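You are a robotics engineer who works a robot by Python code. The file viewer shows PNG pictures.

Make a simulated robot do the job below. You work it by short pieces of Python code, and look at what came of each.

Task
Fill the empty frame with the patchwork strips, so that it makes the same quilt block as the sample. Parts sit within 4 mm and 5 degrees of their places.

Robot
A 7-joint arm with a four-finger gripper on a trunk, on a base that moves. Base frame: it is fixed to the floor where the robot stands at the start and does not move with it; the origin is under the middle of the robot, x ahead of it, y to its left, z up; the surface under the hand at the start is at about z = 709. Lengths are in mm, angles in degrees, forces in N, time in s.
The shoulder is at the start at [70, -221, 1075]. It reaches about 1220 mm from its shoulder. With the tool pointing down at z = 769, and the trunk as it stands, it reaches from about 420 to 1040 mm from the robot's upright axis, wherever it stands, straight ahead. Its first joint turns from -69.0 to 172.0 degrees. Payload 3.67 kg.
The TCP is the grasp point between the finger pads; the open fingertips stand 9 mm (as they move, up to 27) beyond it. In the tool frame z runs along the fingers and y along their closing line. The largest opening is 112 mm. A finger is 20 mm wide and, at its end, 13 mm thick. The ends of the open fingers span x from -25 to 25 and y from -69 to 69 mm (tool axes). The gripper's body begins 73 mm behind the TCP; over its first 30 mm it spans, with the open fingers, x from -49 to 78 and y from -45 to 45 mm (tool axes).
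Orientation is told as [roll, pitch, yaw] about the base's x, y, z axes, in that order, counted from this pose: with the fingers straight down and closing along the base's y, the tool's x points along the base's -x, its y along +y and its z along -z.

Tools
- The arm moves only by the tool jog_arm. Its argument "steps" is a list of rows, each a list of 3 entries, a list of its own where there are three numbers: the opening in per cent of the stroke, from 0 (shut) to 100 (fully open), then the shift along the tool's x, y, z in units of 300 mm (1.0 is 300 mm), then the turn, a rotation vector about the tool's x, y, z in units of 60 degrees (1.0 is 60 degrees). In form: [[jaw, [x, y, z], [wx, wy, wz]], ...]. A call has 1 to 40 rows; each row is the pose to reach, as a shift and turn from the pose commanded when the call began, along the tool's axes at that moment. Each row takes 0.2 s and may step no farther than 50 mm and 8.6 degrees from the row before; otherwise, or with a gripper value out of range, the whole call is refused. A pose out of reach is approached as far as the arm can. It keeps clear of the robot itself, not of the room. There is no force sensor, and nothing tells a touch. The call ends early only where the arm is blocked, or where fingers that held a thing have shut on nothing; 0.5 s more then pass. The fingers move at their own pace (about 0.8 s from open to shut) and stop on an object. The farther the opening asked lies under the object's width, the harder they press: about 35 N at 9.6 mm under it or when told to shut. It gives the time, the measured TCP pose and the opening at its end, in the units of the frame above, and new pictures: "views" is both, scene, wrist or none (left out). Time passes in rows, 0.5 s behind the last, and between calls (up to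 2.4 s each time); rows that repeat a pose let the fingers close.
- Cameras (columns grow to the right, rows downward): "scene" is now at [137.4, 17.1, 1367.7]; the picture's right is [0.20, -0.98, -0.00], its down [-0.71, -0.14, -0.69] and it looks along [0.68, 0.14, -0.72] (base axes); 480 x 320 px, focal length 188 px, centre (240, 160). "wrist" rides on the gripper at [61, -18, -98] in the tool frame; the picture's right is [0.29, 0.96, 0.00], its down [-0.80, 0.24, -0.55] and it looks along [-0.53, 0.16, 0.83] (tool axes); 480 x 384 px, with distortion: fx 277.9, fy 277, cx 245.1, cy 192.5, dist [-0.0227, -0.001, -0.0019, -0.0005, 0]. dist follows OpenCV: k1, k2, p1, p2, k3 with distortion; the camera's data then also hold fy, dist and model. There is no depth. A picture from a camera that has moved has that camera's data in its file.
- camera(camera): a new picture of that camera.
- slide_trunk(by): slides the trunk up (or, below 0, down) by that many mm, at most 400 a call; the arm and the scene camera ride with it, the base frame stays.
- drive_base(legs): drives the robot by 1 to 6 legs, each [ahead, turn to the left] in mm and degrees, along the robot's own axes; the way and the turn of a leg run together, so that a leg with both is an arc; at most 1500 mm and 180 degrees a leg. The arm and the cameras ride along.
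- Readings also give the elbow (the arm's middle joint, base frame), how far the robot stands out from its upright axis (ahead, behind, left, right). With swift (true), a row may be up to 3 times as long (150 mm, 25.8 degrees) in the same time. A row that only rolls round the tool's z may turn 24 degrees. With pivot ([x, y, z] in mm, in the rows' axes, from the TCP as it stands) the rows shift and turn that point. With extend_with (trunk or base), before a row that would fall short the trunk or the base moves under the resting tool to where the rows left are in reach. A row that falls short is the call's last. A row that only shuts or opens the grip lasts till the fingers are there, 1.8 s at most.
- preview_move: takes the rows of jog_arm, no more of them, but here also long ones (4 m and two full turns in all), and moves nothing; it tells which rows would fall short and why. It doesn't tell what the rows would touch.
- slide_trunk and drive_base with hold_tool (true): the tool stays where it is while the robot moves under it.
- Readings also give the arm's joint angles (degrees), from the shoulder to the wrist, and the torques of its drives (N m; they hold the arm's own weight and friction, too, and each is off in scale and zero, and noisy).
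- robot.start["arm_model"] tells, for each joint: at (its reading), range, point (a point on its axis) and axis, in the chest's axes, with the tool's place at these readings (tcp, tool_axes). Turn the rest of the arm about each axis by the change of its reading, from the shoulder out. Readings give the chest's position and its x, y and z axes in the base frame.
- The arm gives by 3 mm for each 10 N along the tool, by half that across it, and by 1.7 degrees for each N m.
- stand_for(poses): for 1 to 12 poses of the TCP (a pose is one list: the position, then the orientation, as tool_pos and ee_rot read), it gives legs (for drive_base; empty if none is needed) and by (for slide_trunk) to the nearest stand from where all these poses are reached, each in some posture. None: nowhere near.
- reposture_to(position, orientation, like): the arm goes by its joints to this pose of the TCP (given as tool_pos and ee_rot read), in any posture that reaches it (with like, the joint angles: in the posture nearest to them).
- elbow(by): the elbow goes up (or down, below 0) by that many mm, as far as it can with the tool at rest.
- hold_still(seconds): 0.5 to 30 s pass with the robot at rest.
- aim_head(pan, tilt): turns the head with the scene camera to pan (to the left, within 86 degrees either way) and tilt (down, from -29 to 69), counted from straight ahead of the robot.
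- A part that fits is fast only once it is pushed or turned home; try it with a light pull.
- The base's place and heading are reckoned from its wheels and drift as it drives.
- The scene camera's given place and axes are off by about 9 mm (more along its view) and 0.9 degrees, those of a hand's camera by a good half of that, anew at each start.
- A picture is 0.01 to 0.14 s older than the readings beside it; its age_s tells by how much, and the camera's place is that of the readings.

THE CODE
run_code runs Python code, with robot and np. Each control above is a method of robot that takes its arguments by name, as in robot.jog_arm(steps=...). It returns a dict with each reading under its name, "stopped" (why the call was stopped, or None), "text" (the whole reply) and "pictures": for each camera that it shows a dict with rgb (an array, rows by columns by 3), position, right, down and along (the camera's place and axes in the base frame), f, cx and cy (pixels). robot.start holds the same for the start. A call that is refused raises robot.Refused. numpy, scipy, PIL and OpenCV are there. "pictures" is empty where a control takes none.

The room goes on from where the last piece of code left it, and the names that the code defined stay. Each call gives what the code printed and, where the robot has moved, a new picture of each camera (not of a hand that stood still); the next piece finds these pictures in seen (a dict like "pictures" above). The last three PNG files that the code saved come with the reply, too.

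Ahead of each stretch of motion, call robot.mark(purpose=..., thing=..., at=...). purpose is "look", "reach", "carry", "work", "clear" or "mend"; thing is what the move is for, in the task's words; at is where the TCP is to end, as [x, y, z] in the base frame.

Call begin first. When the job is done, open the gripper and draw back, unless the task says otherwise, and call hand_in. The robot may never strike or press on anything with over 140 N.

Request:
begin()

```text
The code runs in /workdir/runs/start0.
time_s: 0.0
tool_pos: [626.8, -100.3, 965.4]
ee_rot: [0.0, 0.0, 0.0]
opening: 112.0
joint angles: [154.9, 3.4, 17.2, 117.6, -15.9, -40.1, 26.6]
joint torques: [34.35, 4.78, 2.93, -7.23, -0.33, -0.77, -0.28]
elbow: [322.9, -240.2, 1531.3]
trunk travel left (down, up): [-523.0, 317.0]
robot x, y, heading: [-0.5, -0.4, 0.0]
stands out: [697.0, 280.0, 300.0, 316.0]
chest position: [-1.0, 0.1, 1075.6]
chest axes: [[1.0, 0.0, -0.0002], [0.0, 1.0, 0.0002], [0.0002, -0.0002, 1.0]]
head pan, tilt: [11.3, 46.4]
at 0 s; pictures: scene, wrist
```

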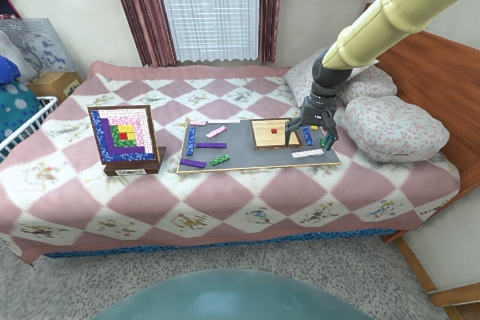

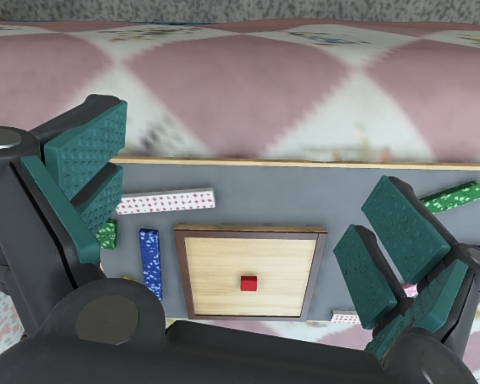

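```python
from PIL import Image
import cv2, json
s=robot.start
print({k:v for k,v in s.items() if k not in('pictures',)})
for k,p in s['pictures'].items():
    print(k,{a:b for a,b in p.items() if a!='rgb'})
def up(rgb,box,f,name):
    im=Image.fromarray(rgb).crop(box); im=im.resize((im.width*f,im.height*f),Image.BICUBIC); im.save(name)
sc=s['pictures']['scene']['rgb']
up(sc,(80,95,180,185),10,'a.png')
up(sc,(170,105,350,185),7,'b.png')
up(s['pictures']['wrist']['rgb'],(0,0,480,384),3,'c.png')
```

```text
{'stopped': None, 'text': 'time_s: 0.0\ntool_pos: [626.8, -100.3, 965.4]\nee_rot: [0.0, 0.0, 0.0]\nopening: 112.0\njoint angles: [154.9, 3.4, 17.2, 117.6, -15.9, -40.1, 26.6]\njoint torques: [34.35, 4.78, 2.93, -7.23, -0.33, -0.77, -0.28]\nelbow: [322.9, -240.2, 1531.3]\ntrunk travel left (down, up): [-523.0, 317.0]\nrobot x, y, heading: [-0.5, -0.4, 0.0]\nstands out: [697.0, 280.0, 300.0, 316.0]\nchest position: [-1.0, 0.1, 1075.6]\nchest axes: [[1.0, 0.0, -0.0002], [0.0, 1.0, 0.0002], [0.0002, -0.0002, 1.0]]\nhead pan, tilt: [11.3, 46.4]', 'time_s': 0.0, 'tool_pos': [626.8, -100.3, 965.4], 'ee_rot': [0.0, 0.0, 0.0], 'opening': 112.0, 'joint angles': [154.9, 3.4, 17.2, 117.6, -15.9, -40.1, 26.6], 'joint torques': [34.35, 4.78, 2.93, -7.23, -0.33, -0.77, -0.28], 'elbow': [322.9, -240.2, 1531.3], 'trunk travel left (down, up)': [-523.0, 317.0], 'robot x, y, heading': [-0.5, -0.4, 0.0], 'stands out': [697.0, 280.0, 300.0, 316.0], 'chest position': [-1.0, 0.1, 1075.6], 'chest axes': [[1.0, 0.0, -0.0002], [0.0, 1.0, 0.0002], [0.0002, -0.0002, 1.0]], 'head pan, tilt': [11.3, 46.4], 'arm_model': {'at': [154.85, 3.39, 17.16, 117.62, -15.9, -40.12, 26.56], 'range': [[-66.0, 170.0], [-23.0, 147.0], [-147.0, 147.0], [2.0, 144.0], [-164.0, 164.0], [-115.0, 115.0], [-172.0, 172.0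]], 'point': [[69.8, -135.9, 0.1], [69.8, -221.2, 0.1], [136.0, -230.4, 141.1], [322.3, -241.1, 455.8], [439.3, -193.7, 361.0], [627.4, -99.6, 111.4], [627.5, -99.6, 56.4]], 'axis': [[0.0, -1.0, 0.0002], [0.9053, -0.0001, -0.4248], [0.4241, -0.0589, 0.9037], [-0.2431, 0.9538, 0.1763], [0.5764, 0.2882, -0.7647], [0.4475, -0.8943, 0.0002], [0.0002, -0.0002, -1.0]], 'slides': [False, False, False, False, False, False, False], 'tcp': [627.5, -99.7, -110.1], 'tool_axes': [[-1.0, -0.0005, -0.0002], [-0.0005, 1.0, -0.0002], [0.0002, -0.0002, -1.0]]}}
scene {'position': array([ 137.4,   17.1, 1367.7]), 'right': array([ 1.956e-01, -9.807e-01, -3.000e-04]), 'down': array([-0.7104, -0.1415, -0.6894]), 'along': array([ 0.676 ,  0.135 , -0.7244]), 'f': 187.8, 'cx': 240.0, 'cy': 160.0, 'age_s': 0.107}
wrist {'position': array([ 567. , -117.4, 1063.5]), 'right': array([-2.880e-01,  9.577e-01, -8.000e-04]), 'down': array([0.7969, 0.2401, 0.5542]), 'along': array([ 0.531 ,  0.1591, -0.8324]), 'f': 277.9, 'cx': 245.1, 'cy': 192.5, 'fy': 277.0, 'dist': array([-0.0227, -0.001 , -0.0019, -0.0005,  0.    ]), 'model': 'radial', 'age_s': 0.081}
at 0 s; pictures: a.png, b.png, c.png
```

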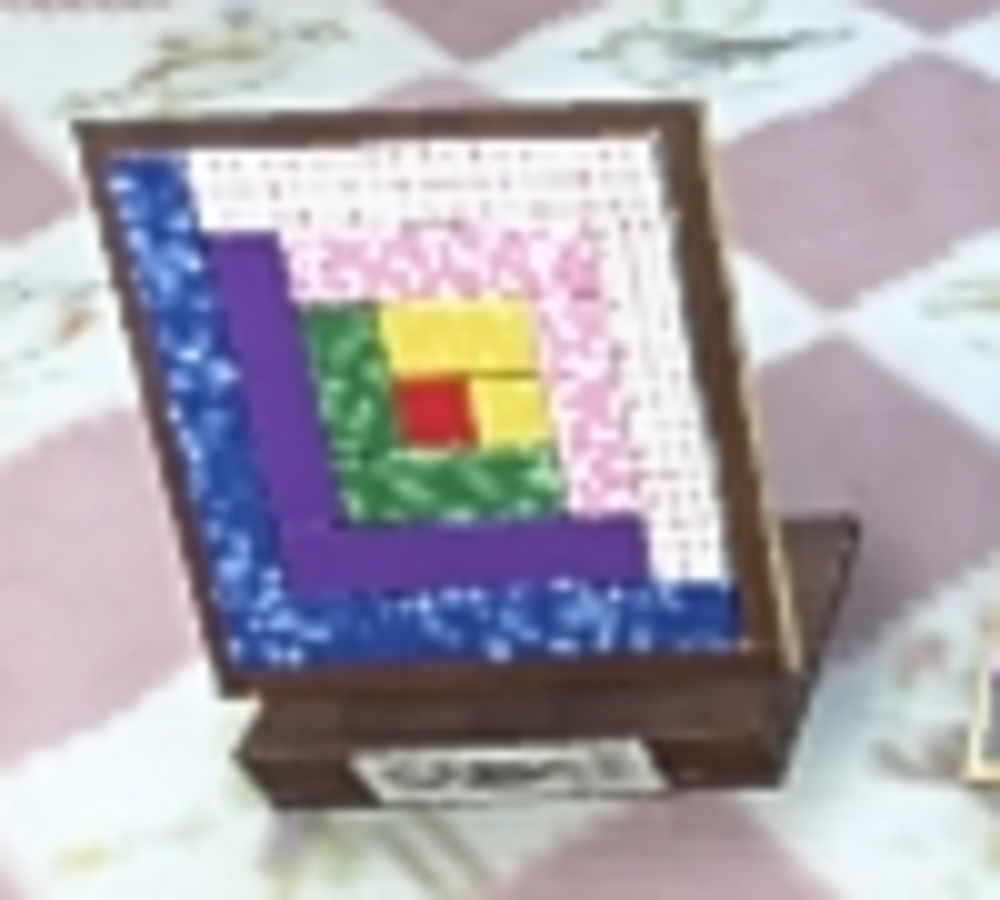

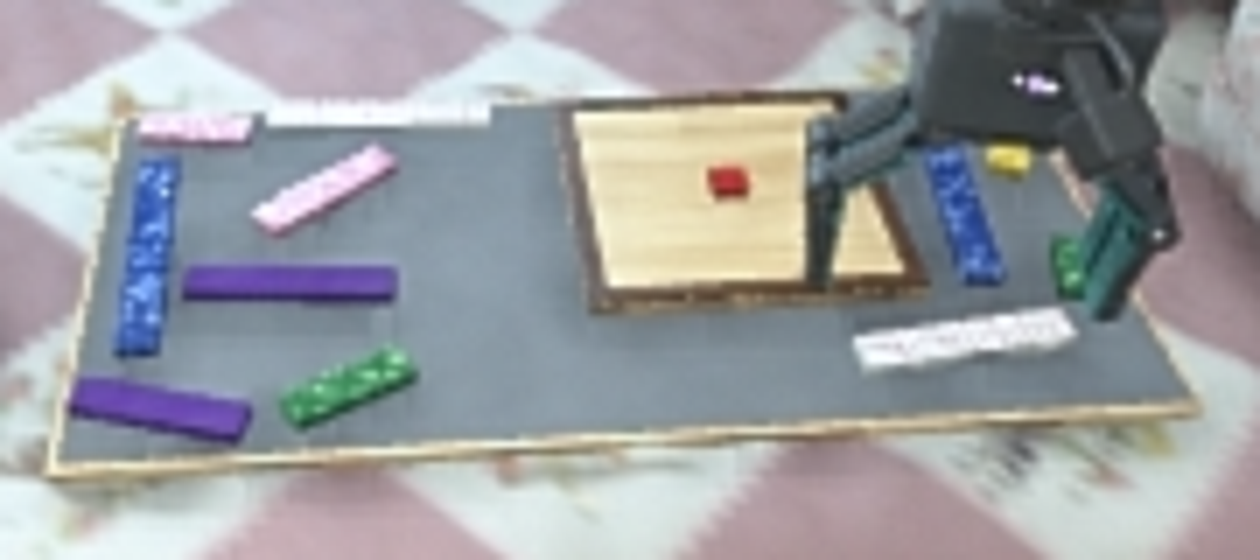

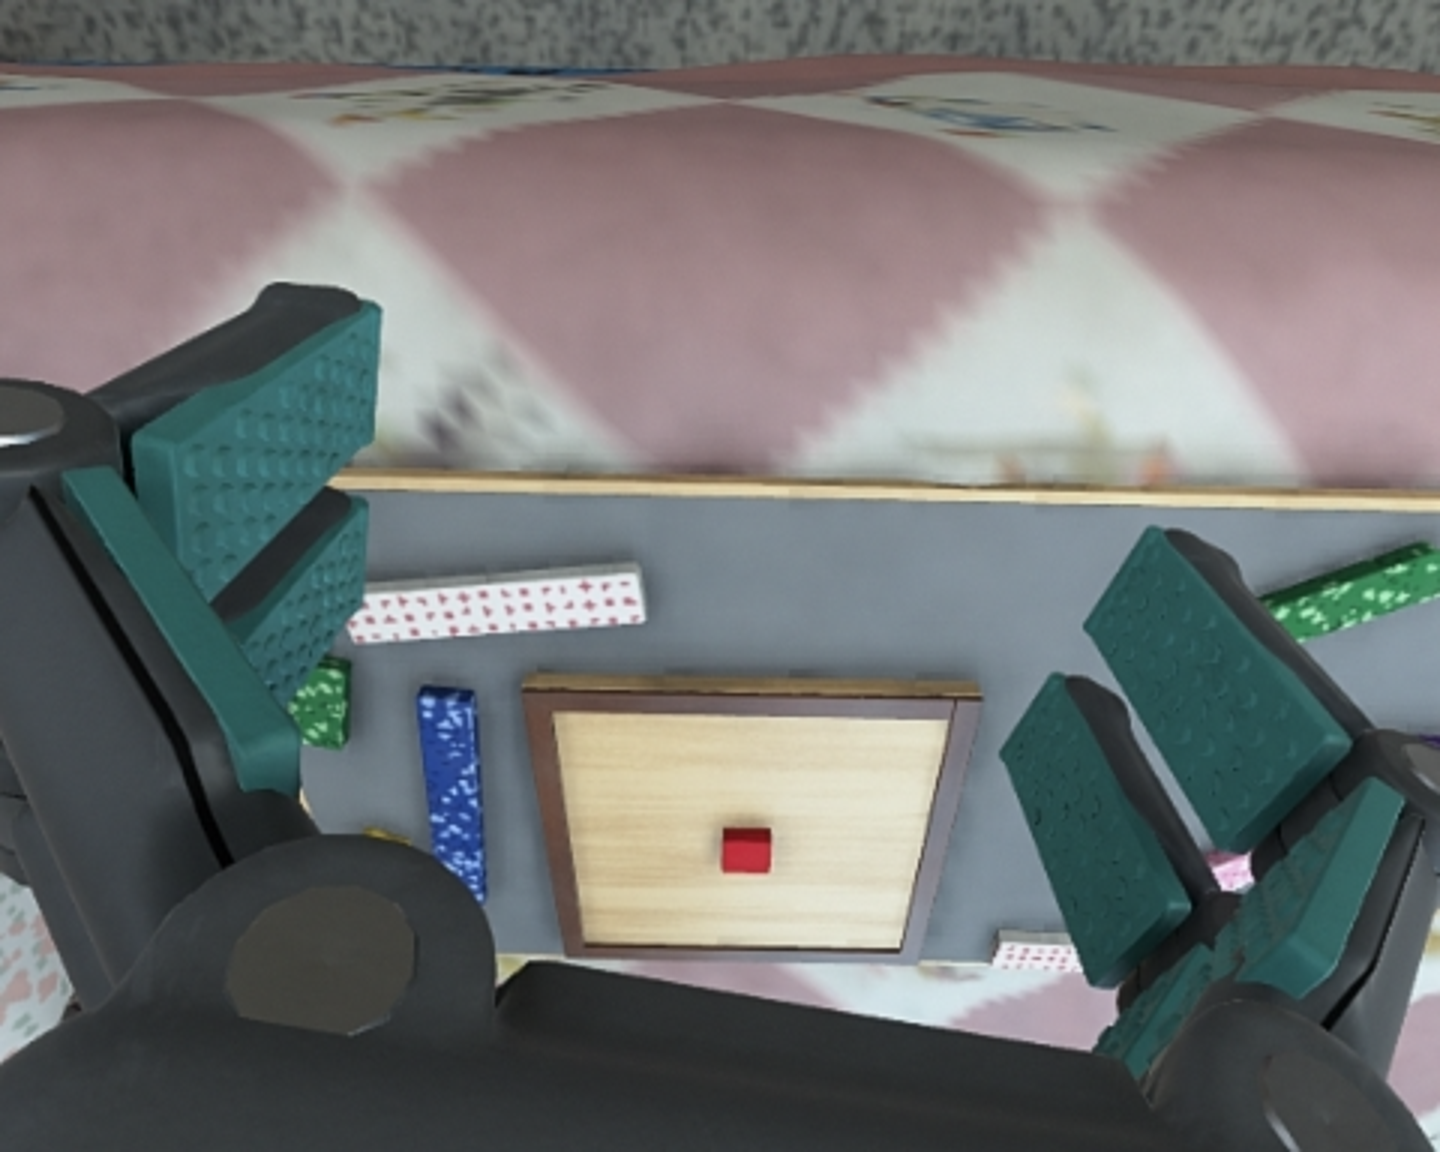

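```python
from scipy.spatial.transform import Rotation as Rot
def camKD(p):
    K=np.array([[p['f'],0,p['cx']],[0,p.get('fy',p['f']),p['cy']],[0,0,1.]]); D=np.array(p.get('dist',np.zeros(5)),float)
    return K,D
def camR(p):
    R=np.array([p['right'],p['down'],p['along']],float)
    u,_,vt=np.linalg.svd(R); return u@vt
def proj(p,P):
    P=np.asarray(P,float); sh=P.shape[:-1]
    X=(P.reshape(-1,3)-p['position'])@camR(p).T
    K,D=camKD(p)
    z=np.maximum(X[:,2],1e-3); x=X[:,0]/z; y=X[:,1]/z
    r2=x*x+y*y; r2=np.minimum(r2,4)
    k=1+D[0]*r2+D[1]*r2**2+D[4]*r2**3
    xd=x*k+2*D[2]*x*y+D[3]*(r2+2*x*x); yd=y*k+D[2]*(r2+2*y*y)+2*D[3]*x*y
    return np.stack([K[0,0]*xd+K[0,2],K[1,1]*yd+K[1,2]],-1).reshape(*sh,2)
def ray(p,uv):
    K,D=camKD(p)
    uv=np.asarray(uv,float).reshape(-1,1,2)
    n=cv2.undistortPoints(uv,K,D).reshape(-1,2)
    d=np.c_[n,np.ones(len(n))]@camR(p)
    return d/np.linalg.norm(d,axis=1,keepdims=True)
def back(p,uv,z):
    d=ray(p,uv); t=(z-p['position'][2])/d[:,2]
    return p['position']+d*t[:,None]
def rect(p,c,ang,w,h,z,sc=3,grid=None):
    # top view; picture up = direction ang, right = ang-90
    a=np.radians(ang); U=np.array([np.cos(a),np.sin(a),0]); Rr=np.array([np.sin(a),-np.cos(a),0])
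    j,i=np.meshgrid(np.arange(int(w*sc)),np.arange(int(h*sc)))
    P=np.array([c[0],c[1],z])+((j/sc-w/2)[...,None])*Rr+((h/2-i/sc)[...,None])*U
    uv=proj(p,P).astype(np.float32)
    im=cv2.remap(p['rgb'],uv[...,0],uv[...,1],cv2.INTER_CUBIC)
    return im
S0=s['pictures']['scene']; W0=s['pictures']['wrist']
fr=np.array([[524,688],[982,698],[918,962],[566,955]])/3-1/3
for z in (709,715,720,725):
    print(z,back(W0,fr,z).round(1).tolist())
    print(z,back(S0,np.array([[925,283],[590,296],[557,103],[843,91]])/7+[170-3/7,105-3/7],z).round(1).tolist())
Image.fromarray(rect(S0,(850,50),16,760,400,715,2)).save('a.png')
Image.fromarray(rect(W0,(850,50),16,760,400,715,2)).save('b.png')
```

```text
709 [[898.6, -142.4, 709.0], [831.3, 107.3, 709.0], [1084.7, 179.7, 709.0], [1151.3, -73.4, 709.0]]
709 [[921.7, -156.0, 709.0], [858.5, 87.8, 709.0], [1099.3, 152.2, 709.0], [1166.6, -91.9, 709.0]]
715 [[893.0, -142.0, 715.0], [826.8, 103.5, 715.0], [1076.0, 174.7, 715.0], [1141.4, -74.2, 715.0]]
715 [[914.5, -154.4, 715.0], [851.9, 87.2, 715.0], [1090.5, 151.0, 715.0], [1157.2, -90.9, 715.0]]
720 [[888.3, -141.6, 720.0], [823.1, 100.3, 720.0], [1068.7, 170.5, 720.0], [1133.2, -74.8, 720.0]]
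720 [[908.6, -153.1, 720.0], [846.4, 86.6, 720.0], [1083.2, 150.0, 720.0], [1149.4, -90.1, 720.0]]
725 [[883.6, -141.3, 725.0], [819.3, 97.1, 725.0], [1061.4, 166.3, 725.0], [1124.9, -75.4, 725.0]]
725 [[902.6, -151.8, 725.0], [840.9, 86.1, 725.0], [1075.9, 149.0, 725.0], [1141.6, -89.2, 725.0]]
at 0 s; pictures: a.png, b.png
```

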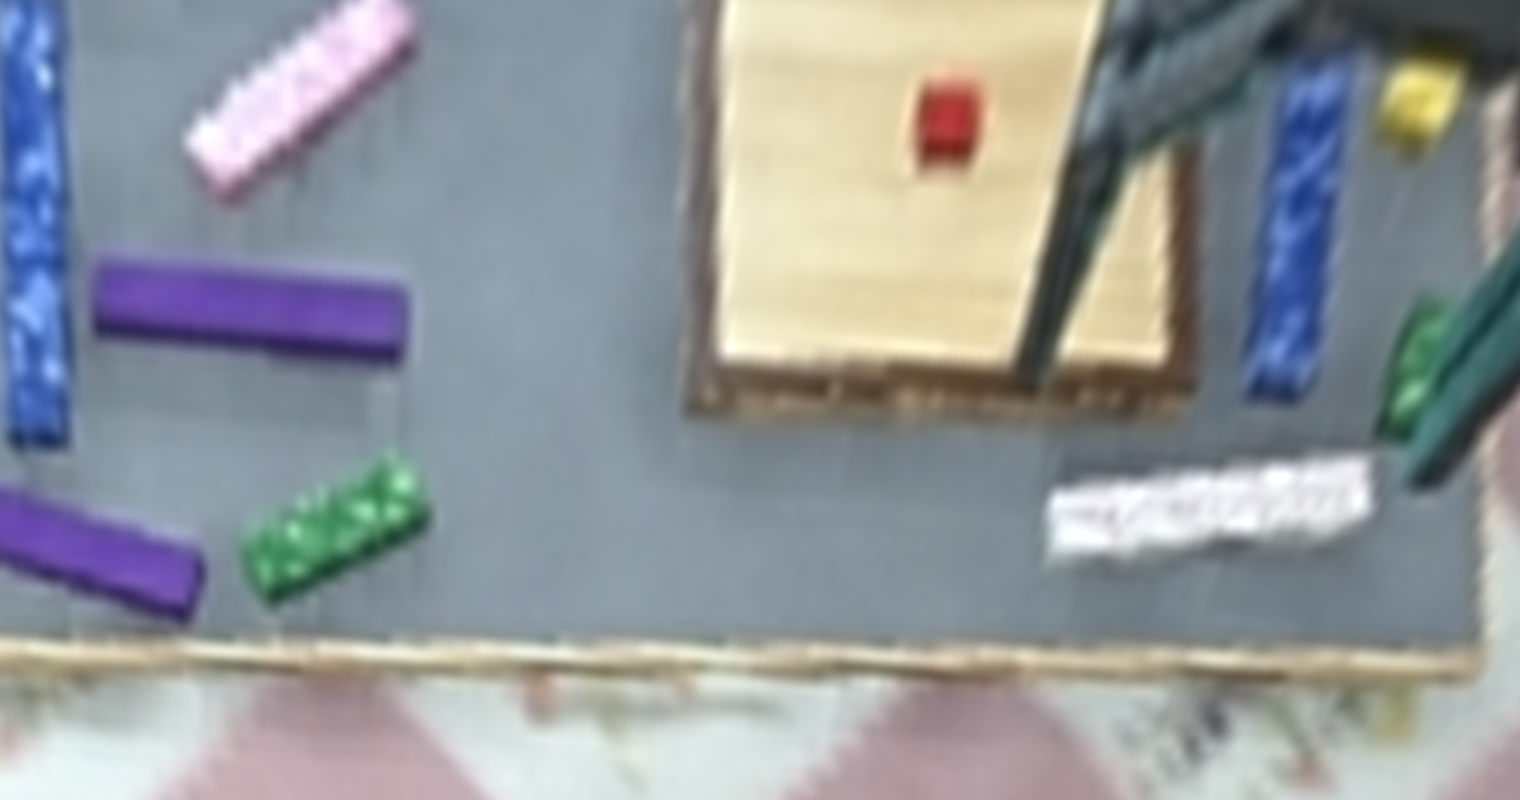

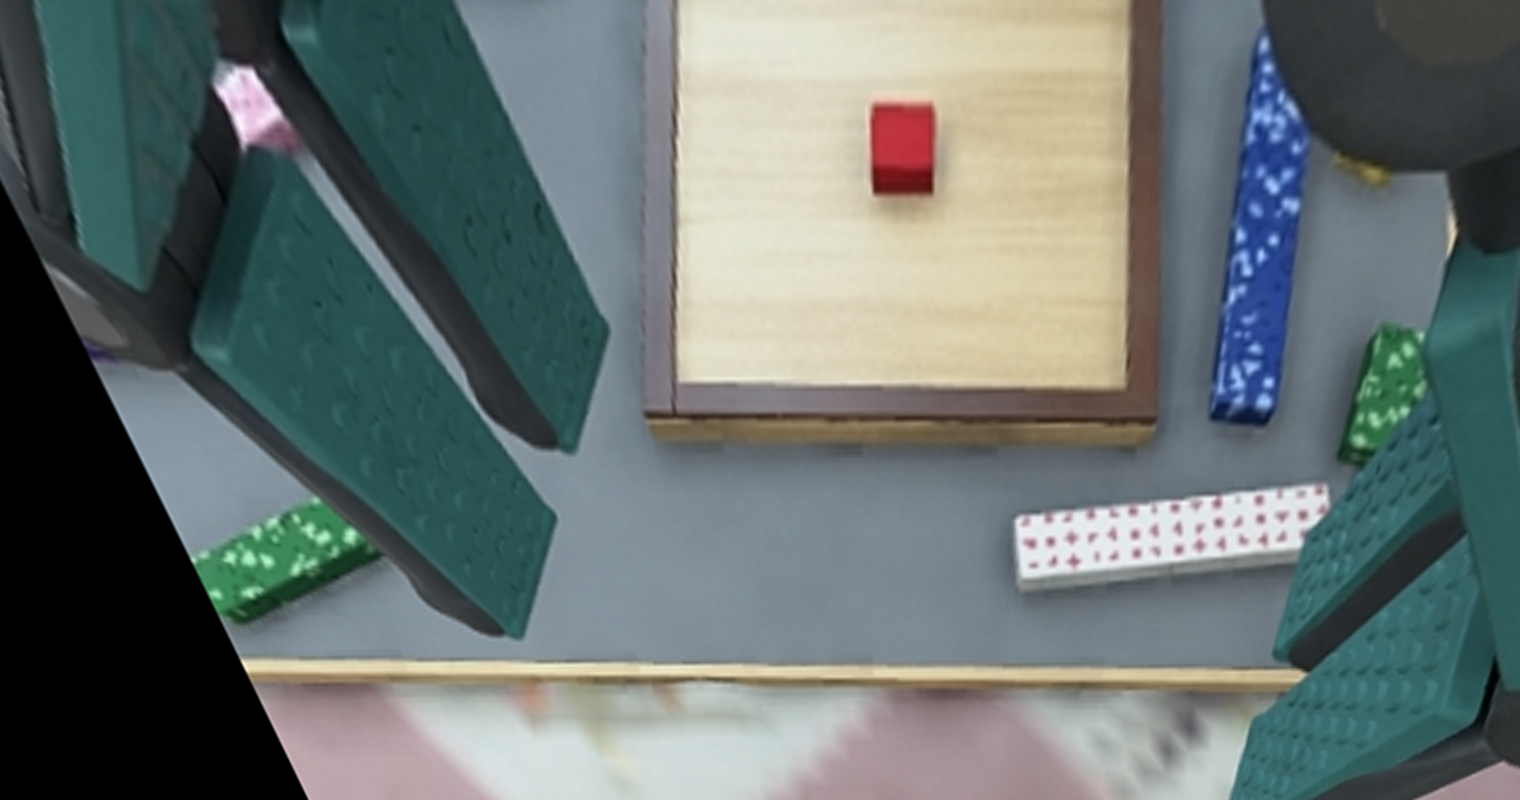

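```python
Image.fromarray(rect(S0,(920,110),15,900,460,720,1.6)).save('a.png')
Image.fromarray(rect(S0,(500,0),0,2400,1400,0,0.6)).save('b.png')
up(sc,(0,0,480,320),3,'c.png')
for uv in [(45,257),(150,253),(250,248),(350,243),(395,240)]:
    print(uv,back(S0,uv,0).round())
```

```text
(45, 257) [[ 272. 1385.    0.]]
(150, 253) [[433. 704.   0.]]
(250, 248) [[599.  39.   0.]]
(350, 243) [[ 771. -650.    0.]]
(395, 240) [[ 856. -970.    0.]]
at 0 s; pictures: a.png, b.png, c.png
```

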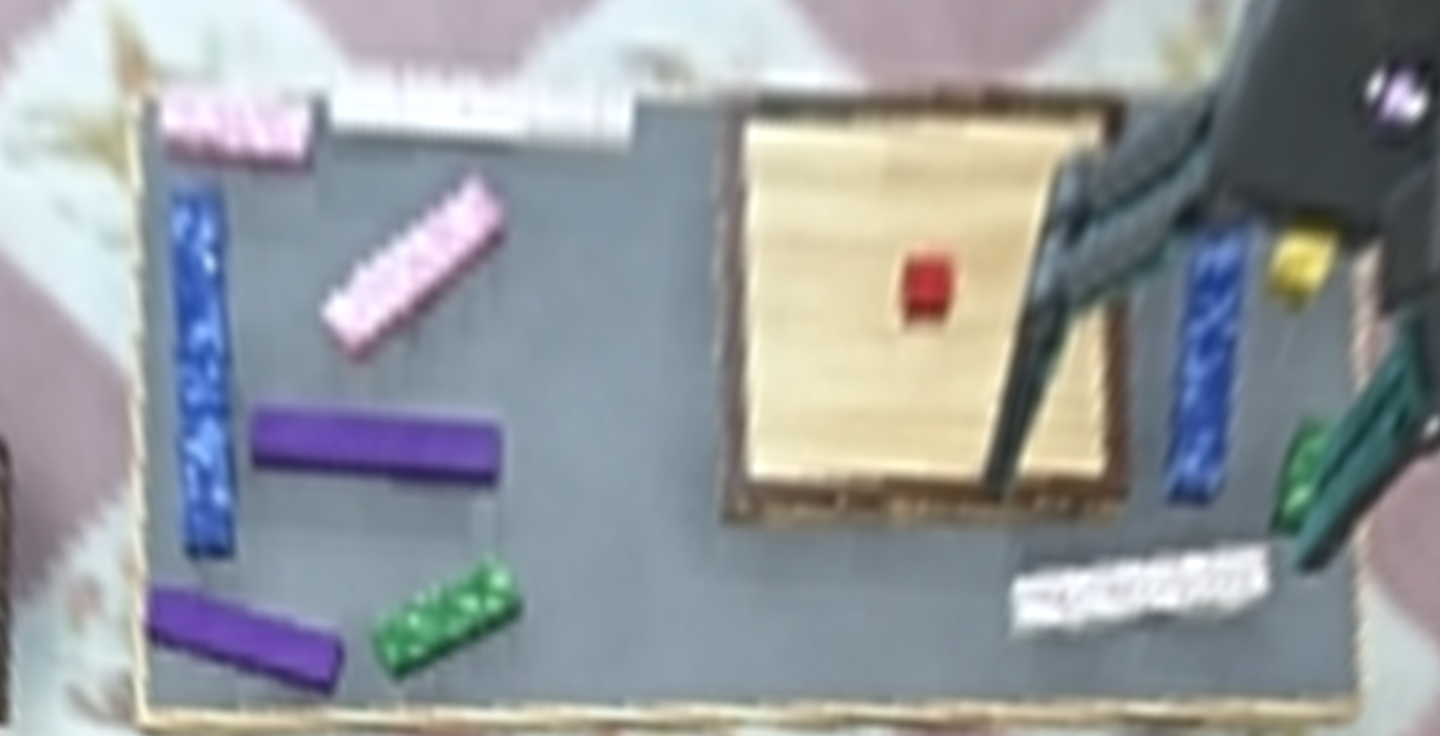

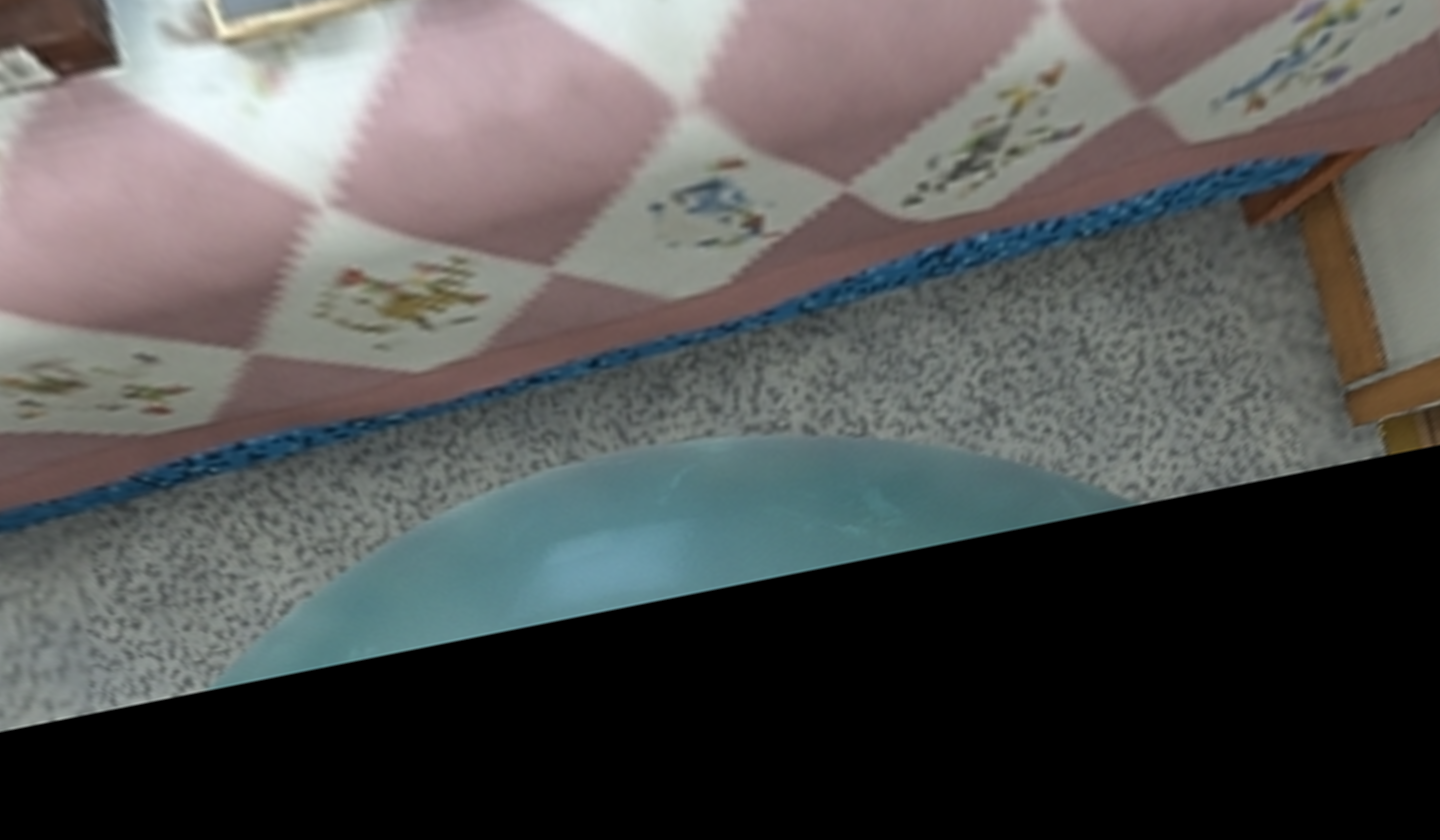

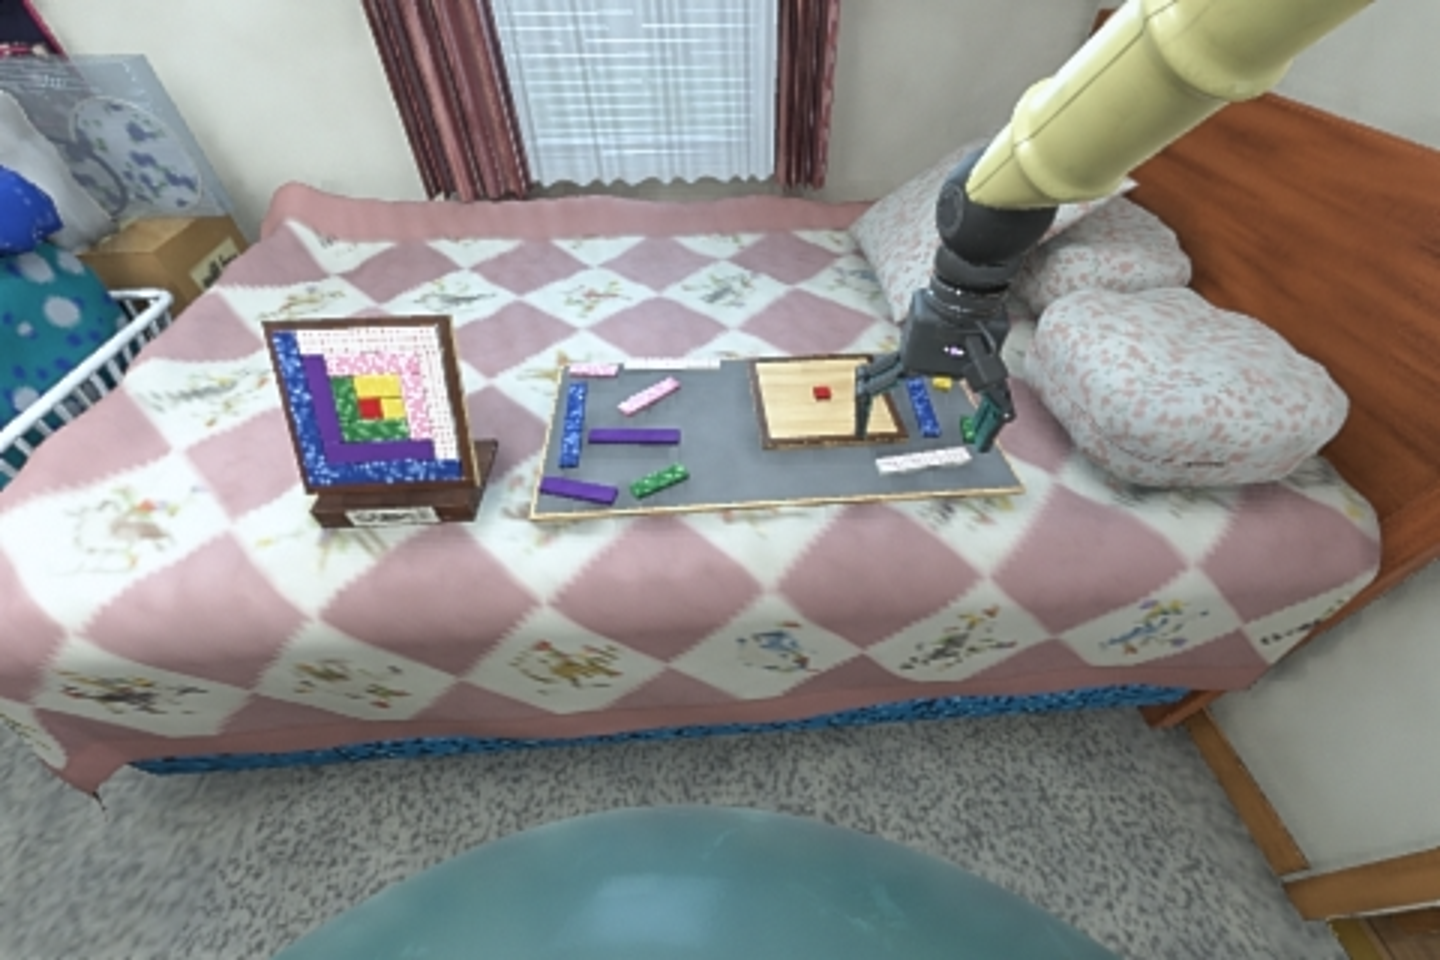

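```python
n=np.array([np.cos(np.radians(15)),np.sin(np.radians(15)),0])
for uv in [(10,21),(100,22),(200,23),(300,18),(380,20),(470,24)]:
    print(uv,[(back(W0,uv,z)[0]@n).round() for z in (100,200,400,600)],back(W0,uv,200).round())
for uv in [(100,252),(150,249),(200,243),(250,241),(300,235),(350,230)]:
    print(uv,[(back(S0,uv,z)[0]@n).round() for z in (100,200,400,600)],back(S0,uv,200).round())
def r2w(px,py,c=(920,110),ang=15,w=900,h=460,sc=1.6):
    a=np.radians(ang); U=np.array([np.cos(a),np.sin(a)]); Rr=np.array([np.sin(a),-np.cos(a)])
    return np.array(c)+(px/sc-w/2)*Rr+(h/2-py/sc)*U
pts={'pink3':(238,125),'white6':(482,108),'pink4':(412,262),'blue7':(203,365),'purple5':(377,440),'purple4':(245,635),'green3':(447,615),'white5':(1140,585),'blue6':(1210,355),'green2':(1303,470),'yel':(1305,258),'frFL':(775,140),'frFR':(1080,140)}
poses=[]
for k,v in pts.items():
    q=r2w(*v); print(k,q.round()); poses.append([float(q[0]),float(q[1]),740,0,0,15])
print(robot.stand_for(poses=poses[:9]+poses[10:]))
```

```text
(10, 21) [np.float64(562.0), np.float64(557.0), np.float64(548.0), np.float64(539.0)] [[ 769. -718.  200.]]
(100, 22) [np.float64(560.0), np.float64(556.0), np.float64(547.0), np.float64(538.0)] [[ 704. -482.  200.]]
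(200, 23) [np.float64(556.0), np.float64(552.0), np.float64(544.0), np.float64(536.0)] [[ 631. -224.  200.]]
(300, 18) [np.float64(534.0), np.float64(532.0), np.float64(529.0), np.float64(525.0)] [[544.  27. 200.]]
(380, 20) [np.float64(530.0), np.float64(528.0), np.float64(526.0), np.float64(523.0)] [[485. 233. 200.]]
(470, 24) [np.float64(527.0), np.float64(526.0), np.float64(524.0), np.float64(522.0)] [[418. 473. 200.]]
(100, 252) [np.float64(593.0), np.float64(557.0), np.float64(485.0), np.float64(413.0)] [[338. 893. 200.]]
(150, 249) [np.float64(591.0), np.float64(555.0), np.float64(484.0), np.float64(412.0)] [[410. 615. 200.]]
(200, 243) [np.float64(608.0), np.float64(571.0), np.float64(497.0), np.float64(422.0)] [[501. 336. 200.]]
(250, 241) [np.float64(600.0), np.float64(563.0), np.float64(490.0), np.float64(417.0)] [[572.  42. 200.]]
(300, 235) [np.float64(617.0), np.float64(579.0), np.float64(504.0), np.float64(428.0)] [[ 669. -257.  200.]]
(350, 230) [np.float64(629.0), np.float64(590.0), np.float64(512.0), np.float64(435.0)] [[ 763. -568.  200.]]
pink3 [989. 440.]
white6 [1038.  296.]
pink4 [934. 313.]
blue7 [838. 423.]
purple5 [821. 305.]
purple4 [682. 354.]
green3 [727. 235.]
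white5 [ 857. -179.]
blue6 [1007. -184.]
green2 [ 953. -258.]
yel [1081. -225.]
frFL [1067.  114.]
frFR [1116.  -70.]
{'stopped': None, 'text': 'legs: [[0.0, 45.0], [212.1, 0.0], [0.0, -15.0]]\nby: 0.0', 'legs': [[0.0, 45.0], [212.1, 0.0], [0.0, -15.0]], 'by': 0.0, 'pictures': {}}
at 0 s; pictures: scene, wrist
```

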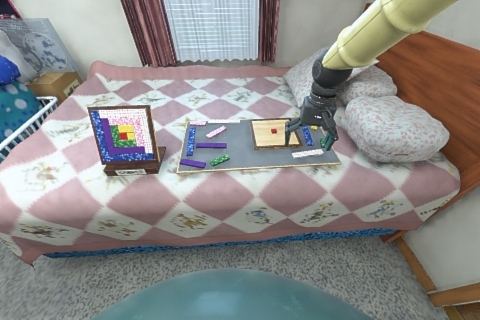

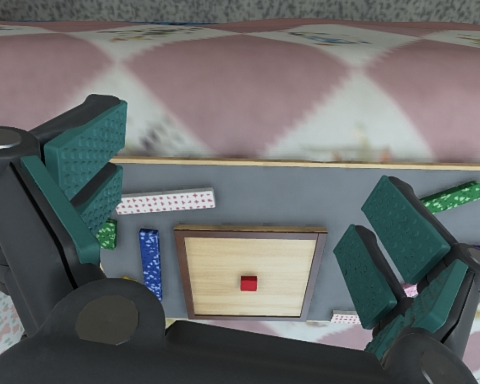

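```python
LOG=[]
def keep(r,tag):
    for k,p in r['pictures'].items():
        LOG.append(dict(tag=tag,cam=k,p=p,tool_pos=np.array(r['tool_pos']),ee_rot=np.array(r['ee_rot']),opening=r['opening']))
keep(s,'start')
robot.mark(purpose='reach',thing='patchwork strips on the tray',at=[780,173,965])
r=robot.drive_base(legs=[[165,22]])
print(r['text']); keep(r,'stand')
r2=robot.camera(camera='wrist'); print(r2['text'], r2.keys())
```

```text
time_s: 2.0
tool_pos: [786.2, 169.0, 963.5]
ee_rot: [0.0, 0.0, 21.7]
opening: 112.0
joint angles: [154.8, 3.4, 17.2, 117.6, -15.9, -40.1, 26.5]
joint torques: [34.11, 5.01, 2.89, -6.92, -0.34, -0.69, -0.23]
elbow: [552.5, -73.0, 1531.4]
trunk travel left (down, up): [-523.0, 317.0]
robot x, y, heading: [167.4, 29.8, 21.3]
stands out: [697.0, 280.0, 300.0, 316.0]
chest position: [167.0, 31.4, 1074.3]
chest axes: [[0.9297, 0.3683, 0.0003], [-0.3683, 0.9297, 0.0004], [-0.0001, -0.0005, 1.0]]
head pan, tilt: [11.3, 46.4]
taken dict_keys(['stopped', 'text', 'taken', 'pictures'])
at 2 s; pictures: scene, wrist
```

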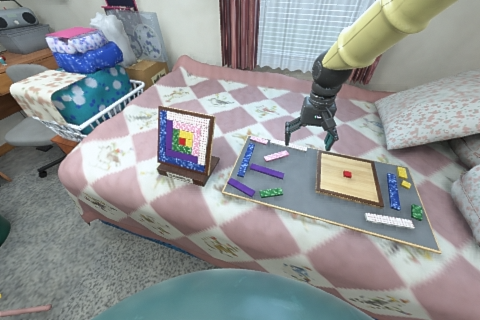

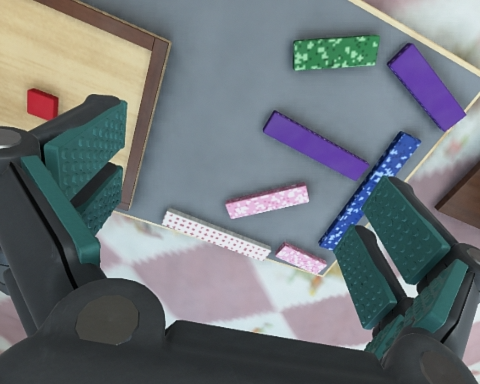

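```python
S1=seen['scene']; W1=seen['wrist']
LOG.append(dict(tag='stand',cam='wrist',p=W1,tool_pos=np.array(r['tool_pos']),ee_rot=np.array(r['ee_rot']),opening=112))
last=r
print({a:b for a,b in W1.items() if a!='rgb'})
up(S1['rgb'],(145,95,230,195),11,'a.png')
Image.fromarray(rect(S1,(920,110),15,900,460,720,1.6)).save('b.png')
up(W1['rgb'],(0,0,480,300),4,'c.png')
```

```text
{'position': array([ 735.7,  130.6, 1061.7]), 'right': array([-0.6214,  0.7835,  0.0013]), 'down': array([0.6525, 0.5166, 0.5542]), 'along': array([ 0.4336,  0.3454, -0.8324]), 'f': 277.9, 'cx': 245.1, 'cy': 192.5, 'fy': 277.0, 'dist': array([-0.0227, -0.001 , -0.0019, -0.0005,  0.    ]), 'model': 'radial', 'age_s': 0.092}
at 2 s; pictures: a.png, b.png, c.png
```

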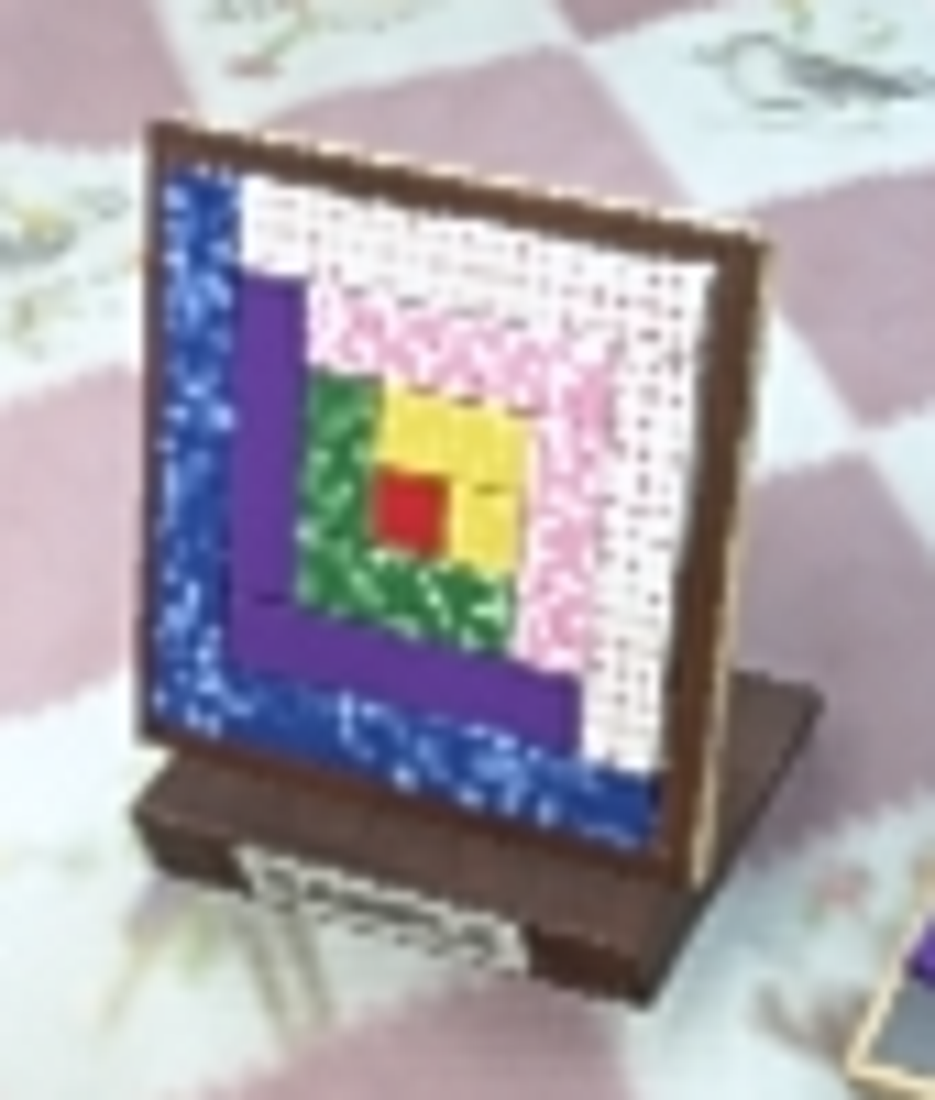

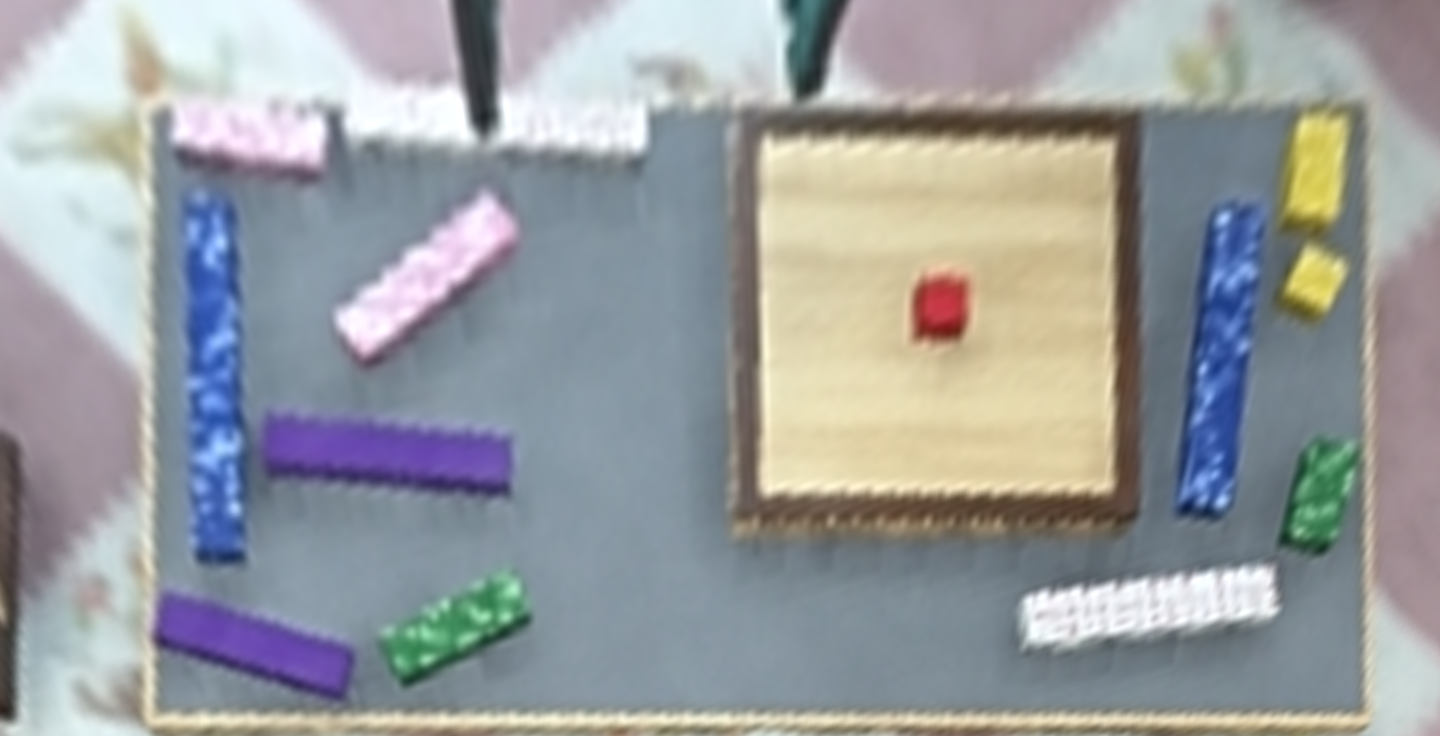

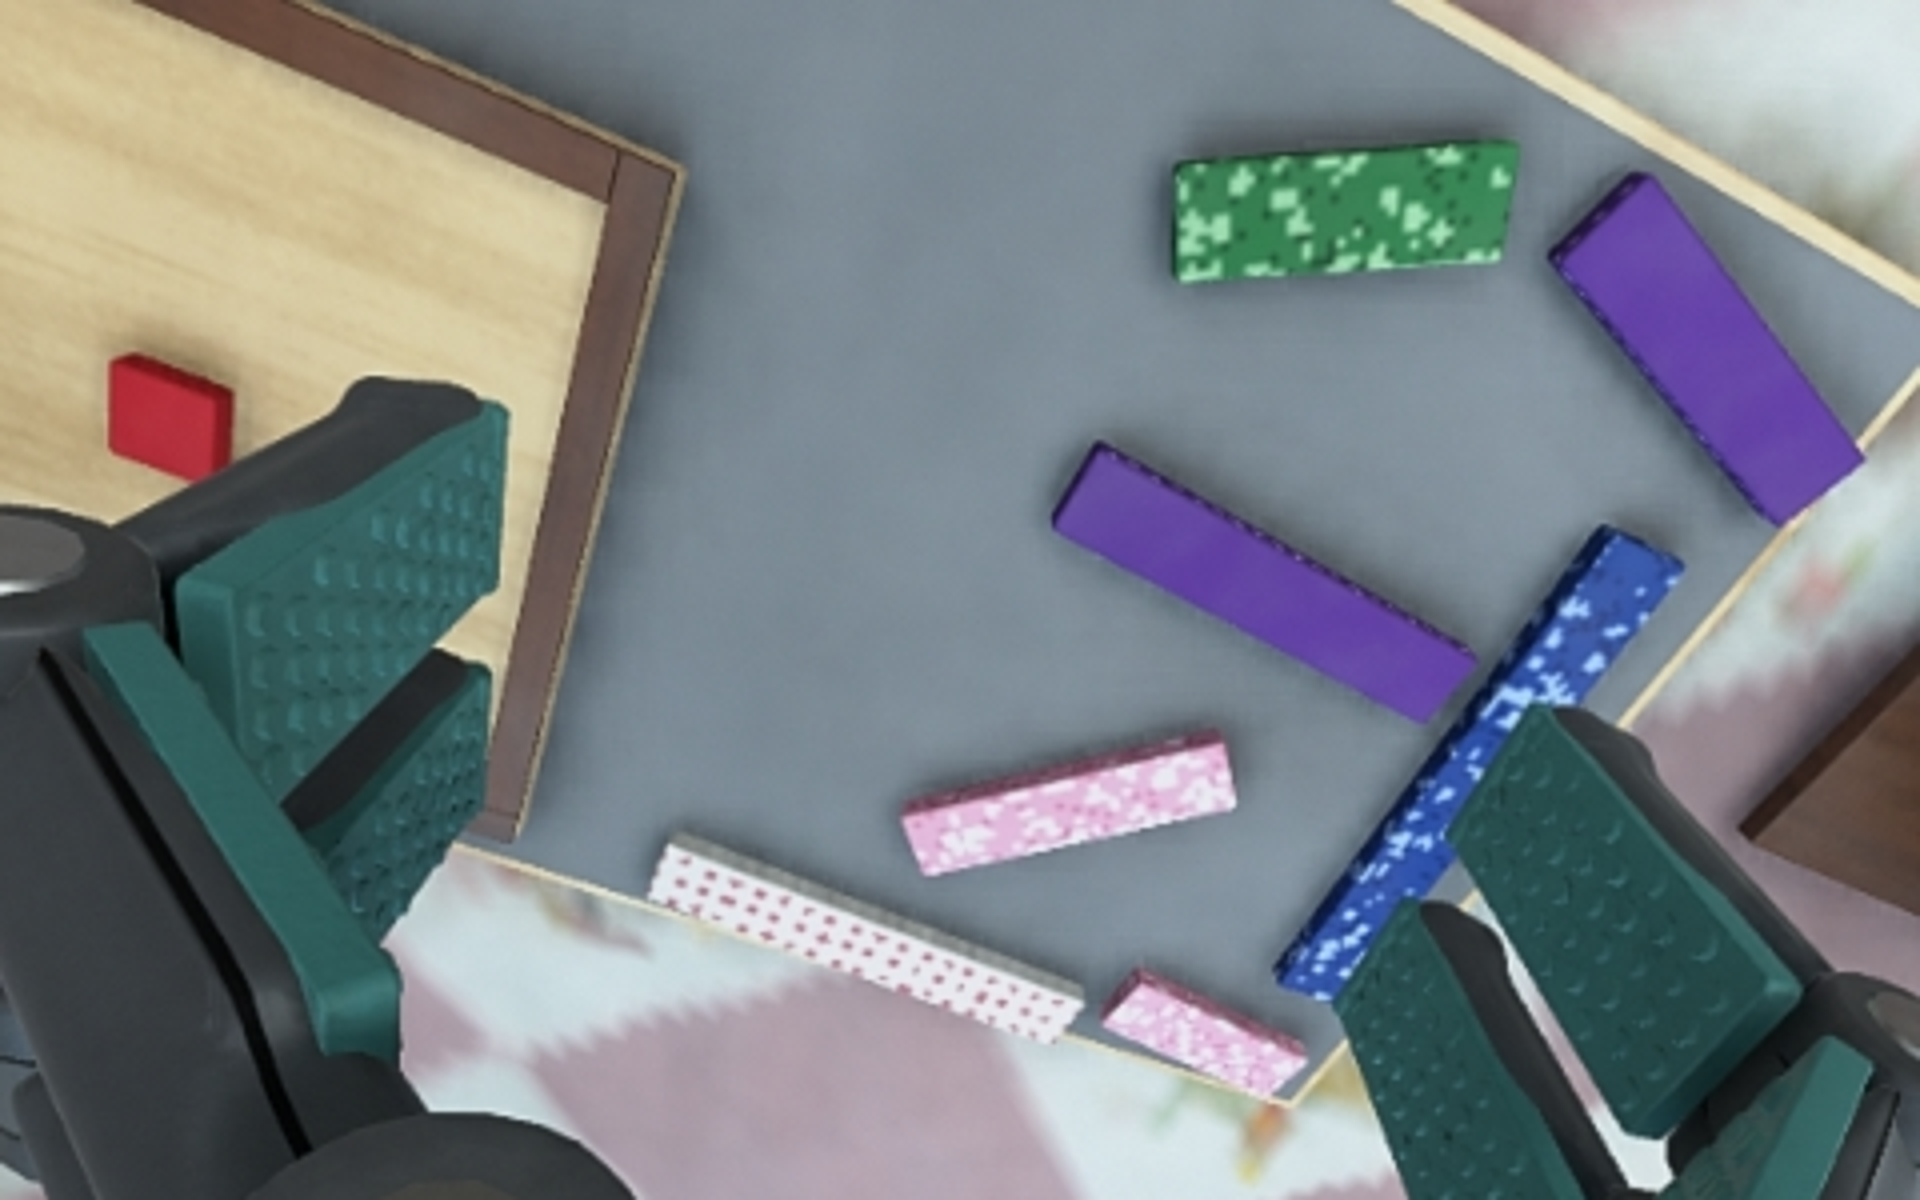

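```python
from scipy.optimize import least_squares
R0=np.diag([-1.,1,-1])
def toolR(rpy): return Rot.from_euler('xyz',rpy,degrees=True).as_matrix()@R0
for L in LOG:
    if L['cam']=='wrist':
        Rt=toolR(L['ee_rot']); p=L['p']
        print(Rt.T@(p['position']-L['tool_pos']), (camR(p)@Rt).round(4))
Rt=toolR([0,0,0]); 
CT=dict(W0); CT['position']=np.array([61,-18,-98.]); M=camR(W0)@Rt; CT['right'],CT['down'],CT['along']=M
tips=np.array([[x,y,9] for y in(-56,56) for x in (25,5,-5,-25)],float)
obs=(np.array([(506,408),(500,588),(490,675),(487,810),(1535,705),(1447,835),(1410,900),(1335,1003)])+.5)/4-.5
print(proj(CT,tips).round(1)); print(obs)
for pos in ([61,-18,-98.],[59.8,-17.1,-98.1]):
  CT['position']=np.array(pos)
  d=ray(CT,obs); 
  print((CT['position']+d*((tips[:,1]-CT['position'][1])/d[:,1])[:,None]).round(1))
  print((CT['position']+d*((9-CT['position'][2])/d[:,2])[:,None]).round(1))
up(W0['rgb'],(60,80,160,240),7,'a.png')
up(W0['rgb'],(320,165,470,340),7,'b.png')
```

```text
[ 59.8 -17.1 -98.1] [[ 2.880e-01  9.576e-01  8.000e-04]
 [-7.970e-01  2.401e-01 -5.543e-01]
 [-5.310e-01  1.590e-01  8.323e-01]]
[ 61.11947034 -17.0064795  -98.2       ] [[ 0.2877  0.9577 -0.0013]
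 [-0.7974  0.2387 -0.5543]
 [-0.5305  0.1605  0.8323]]
[[118.9  85.2]
 [116.4 134.2]
 [115.4 155.4]
 [113.8 192.6]
 [384.5 162.9]
 [361.2 198.9]
 [350.9 214.9]
 [332.3 243.3]]
[[126.125 101.625]
 [124.625 146.625]
 [122.125 168.375]
 [121.375 202.125]
 [383.375 175.875]
 [361.375 208.375]
 [352.125 224.625]
 [333.375 250.375]]
[[ 16.1 -56.   18.1]
 [ -6.  -56.   20. ]
 [-17.  -56.   18.5]
 [-39.3 -56.   20.5]
 [ 20.8  56.    4.7]
 [  2.4  56.    4.9]
 [ -7.   56.    3.9]
 [-26.1  56.    4.9]]
[[ 19.6 -53.    9. ]
 [  0.3 -52.4   9. ]
 [-10.7 -52.9   9. ]
 [-29.6 -52.3   9. ]
 [ 19.1  59.1   9. ]
 [  0.   58.9   9. ]
 [-10.4  59.7   9. ]
 [-29.6  59.    9. ]]
[[ 13.8 -56.   20.8]
 [ -8.7 -56.   22.7]
 [-20.  -56.   21.1]
 [-42.9 -56.   23.2]
 [ 20.1  56.    3.3]
 [  1.9  56.    3.6]
 [ -7.4  56.    2.6]
 [-26.3  56.    3.5]]
[[ 18.4 -52.1   9. ]
 [ -1.  -51.6   9. ]
 [-11.9 -52.    9. ]
 [-30.9 -51.5   9. ]
 [ 17.9  60.1   9. ]
 [ -1.2  59.9   9. ]
 [-11.7  60.7   9. ]
 [-30.9  59.9   9. ]]
at 2 s; pictures: a.png, b.png
```

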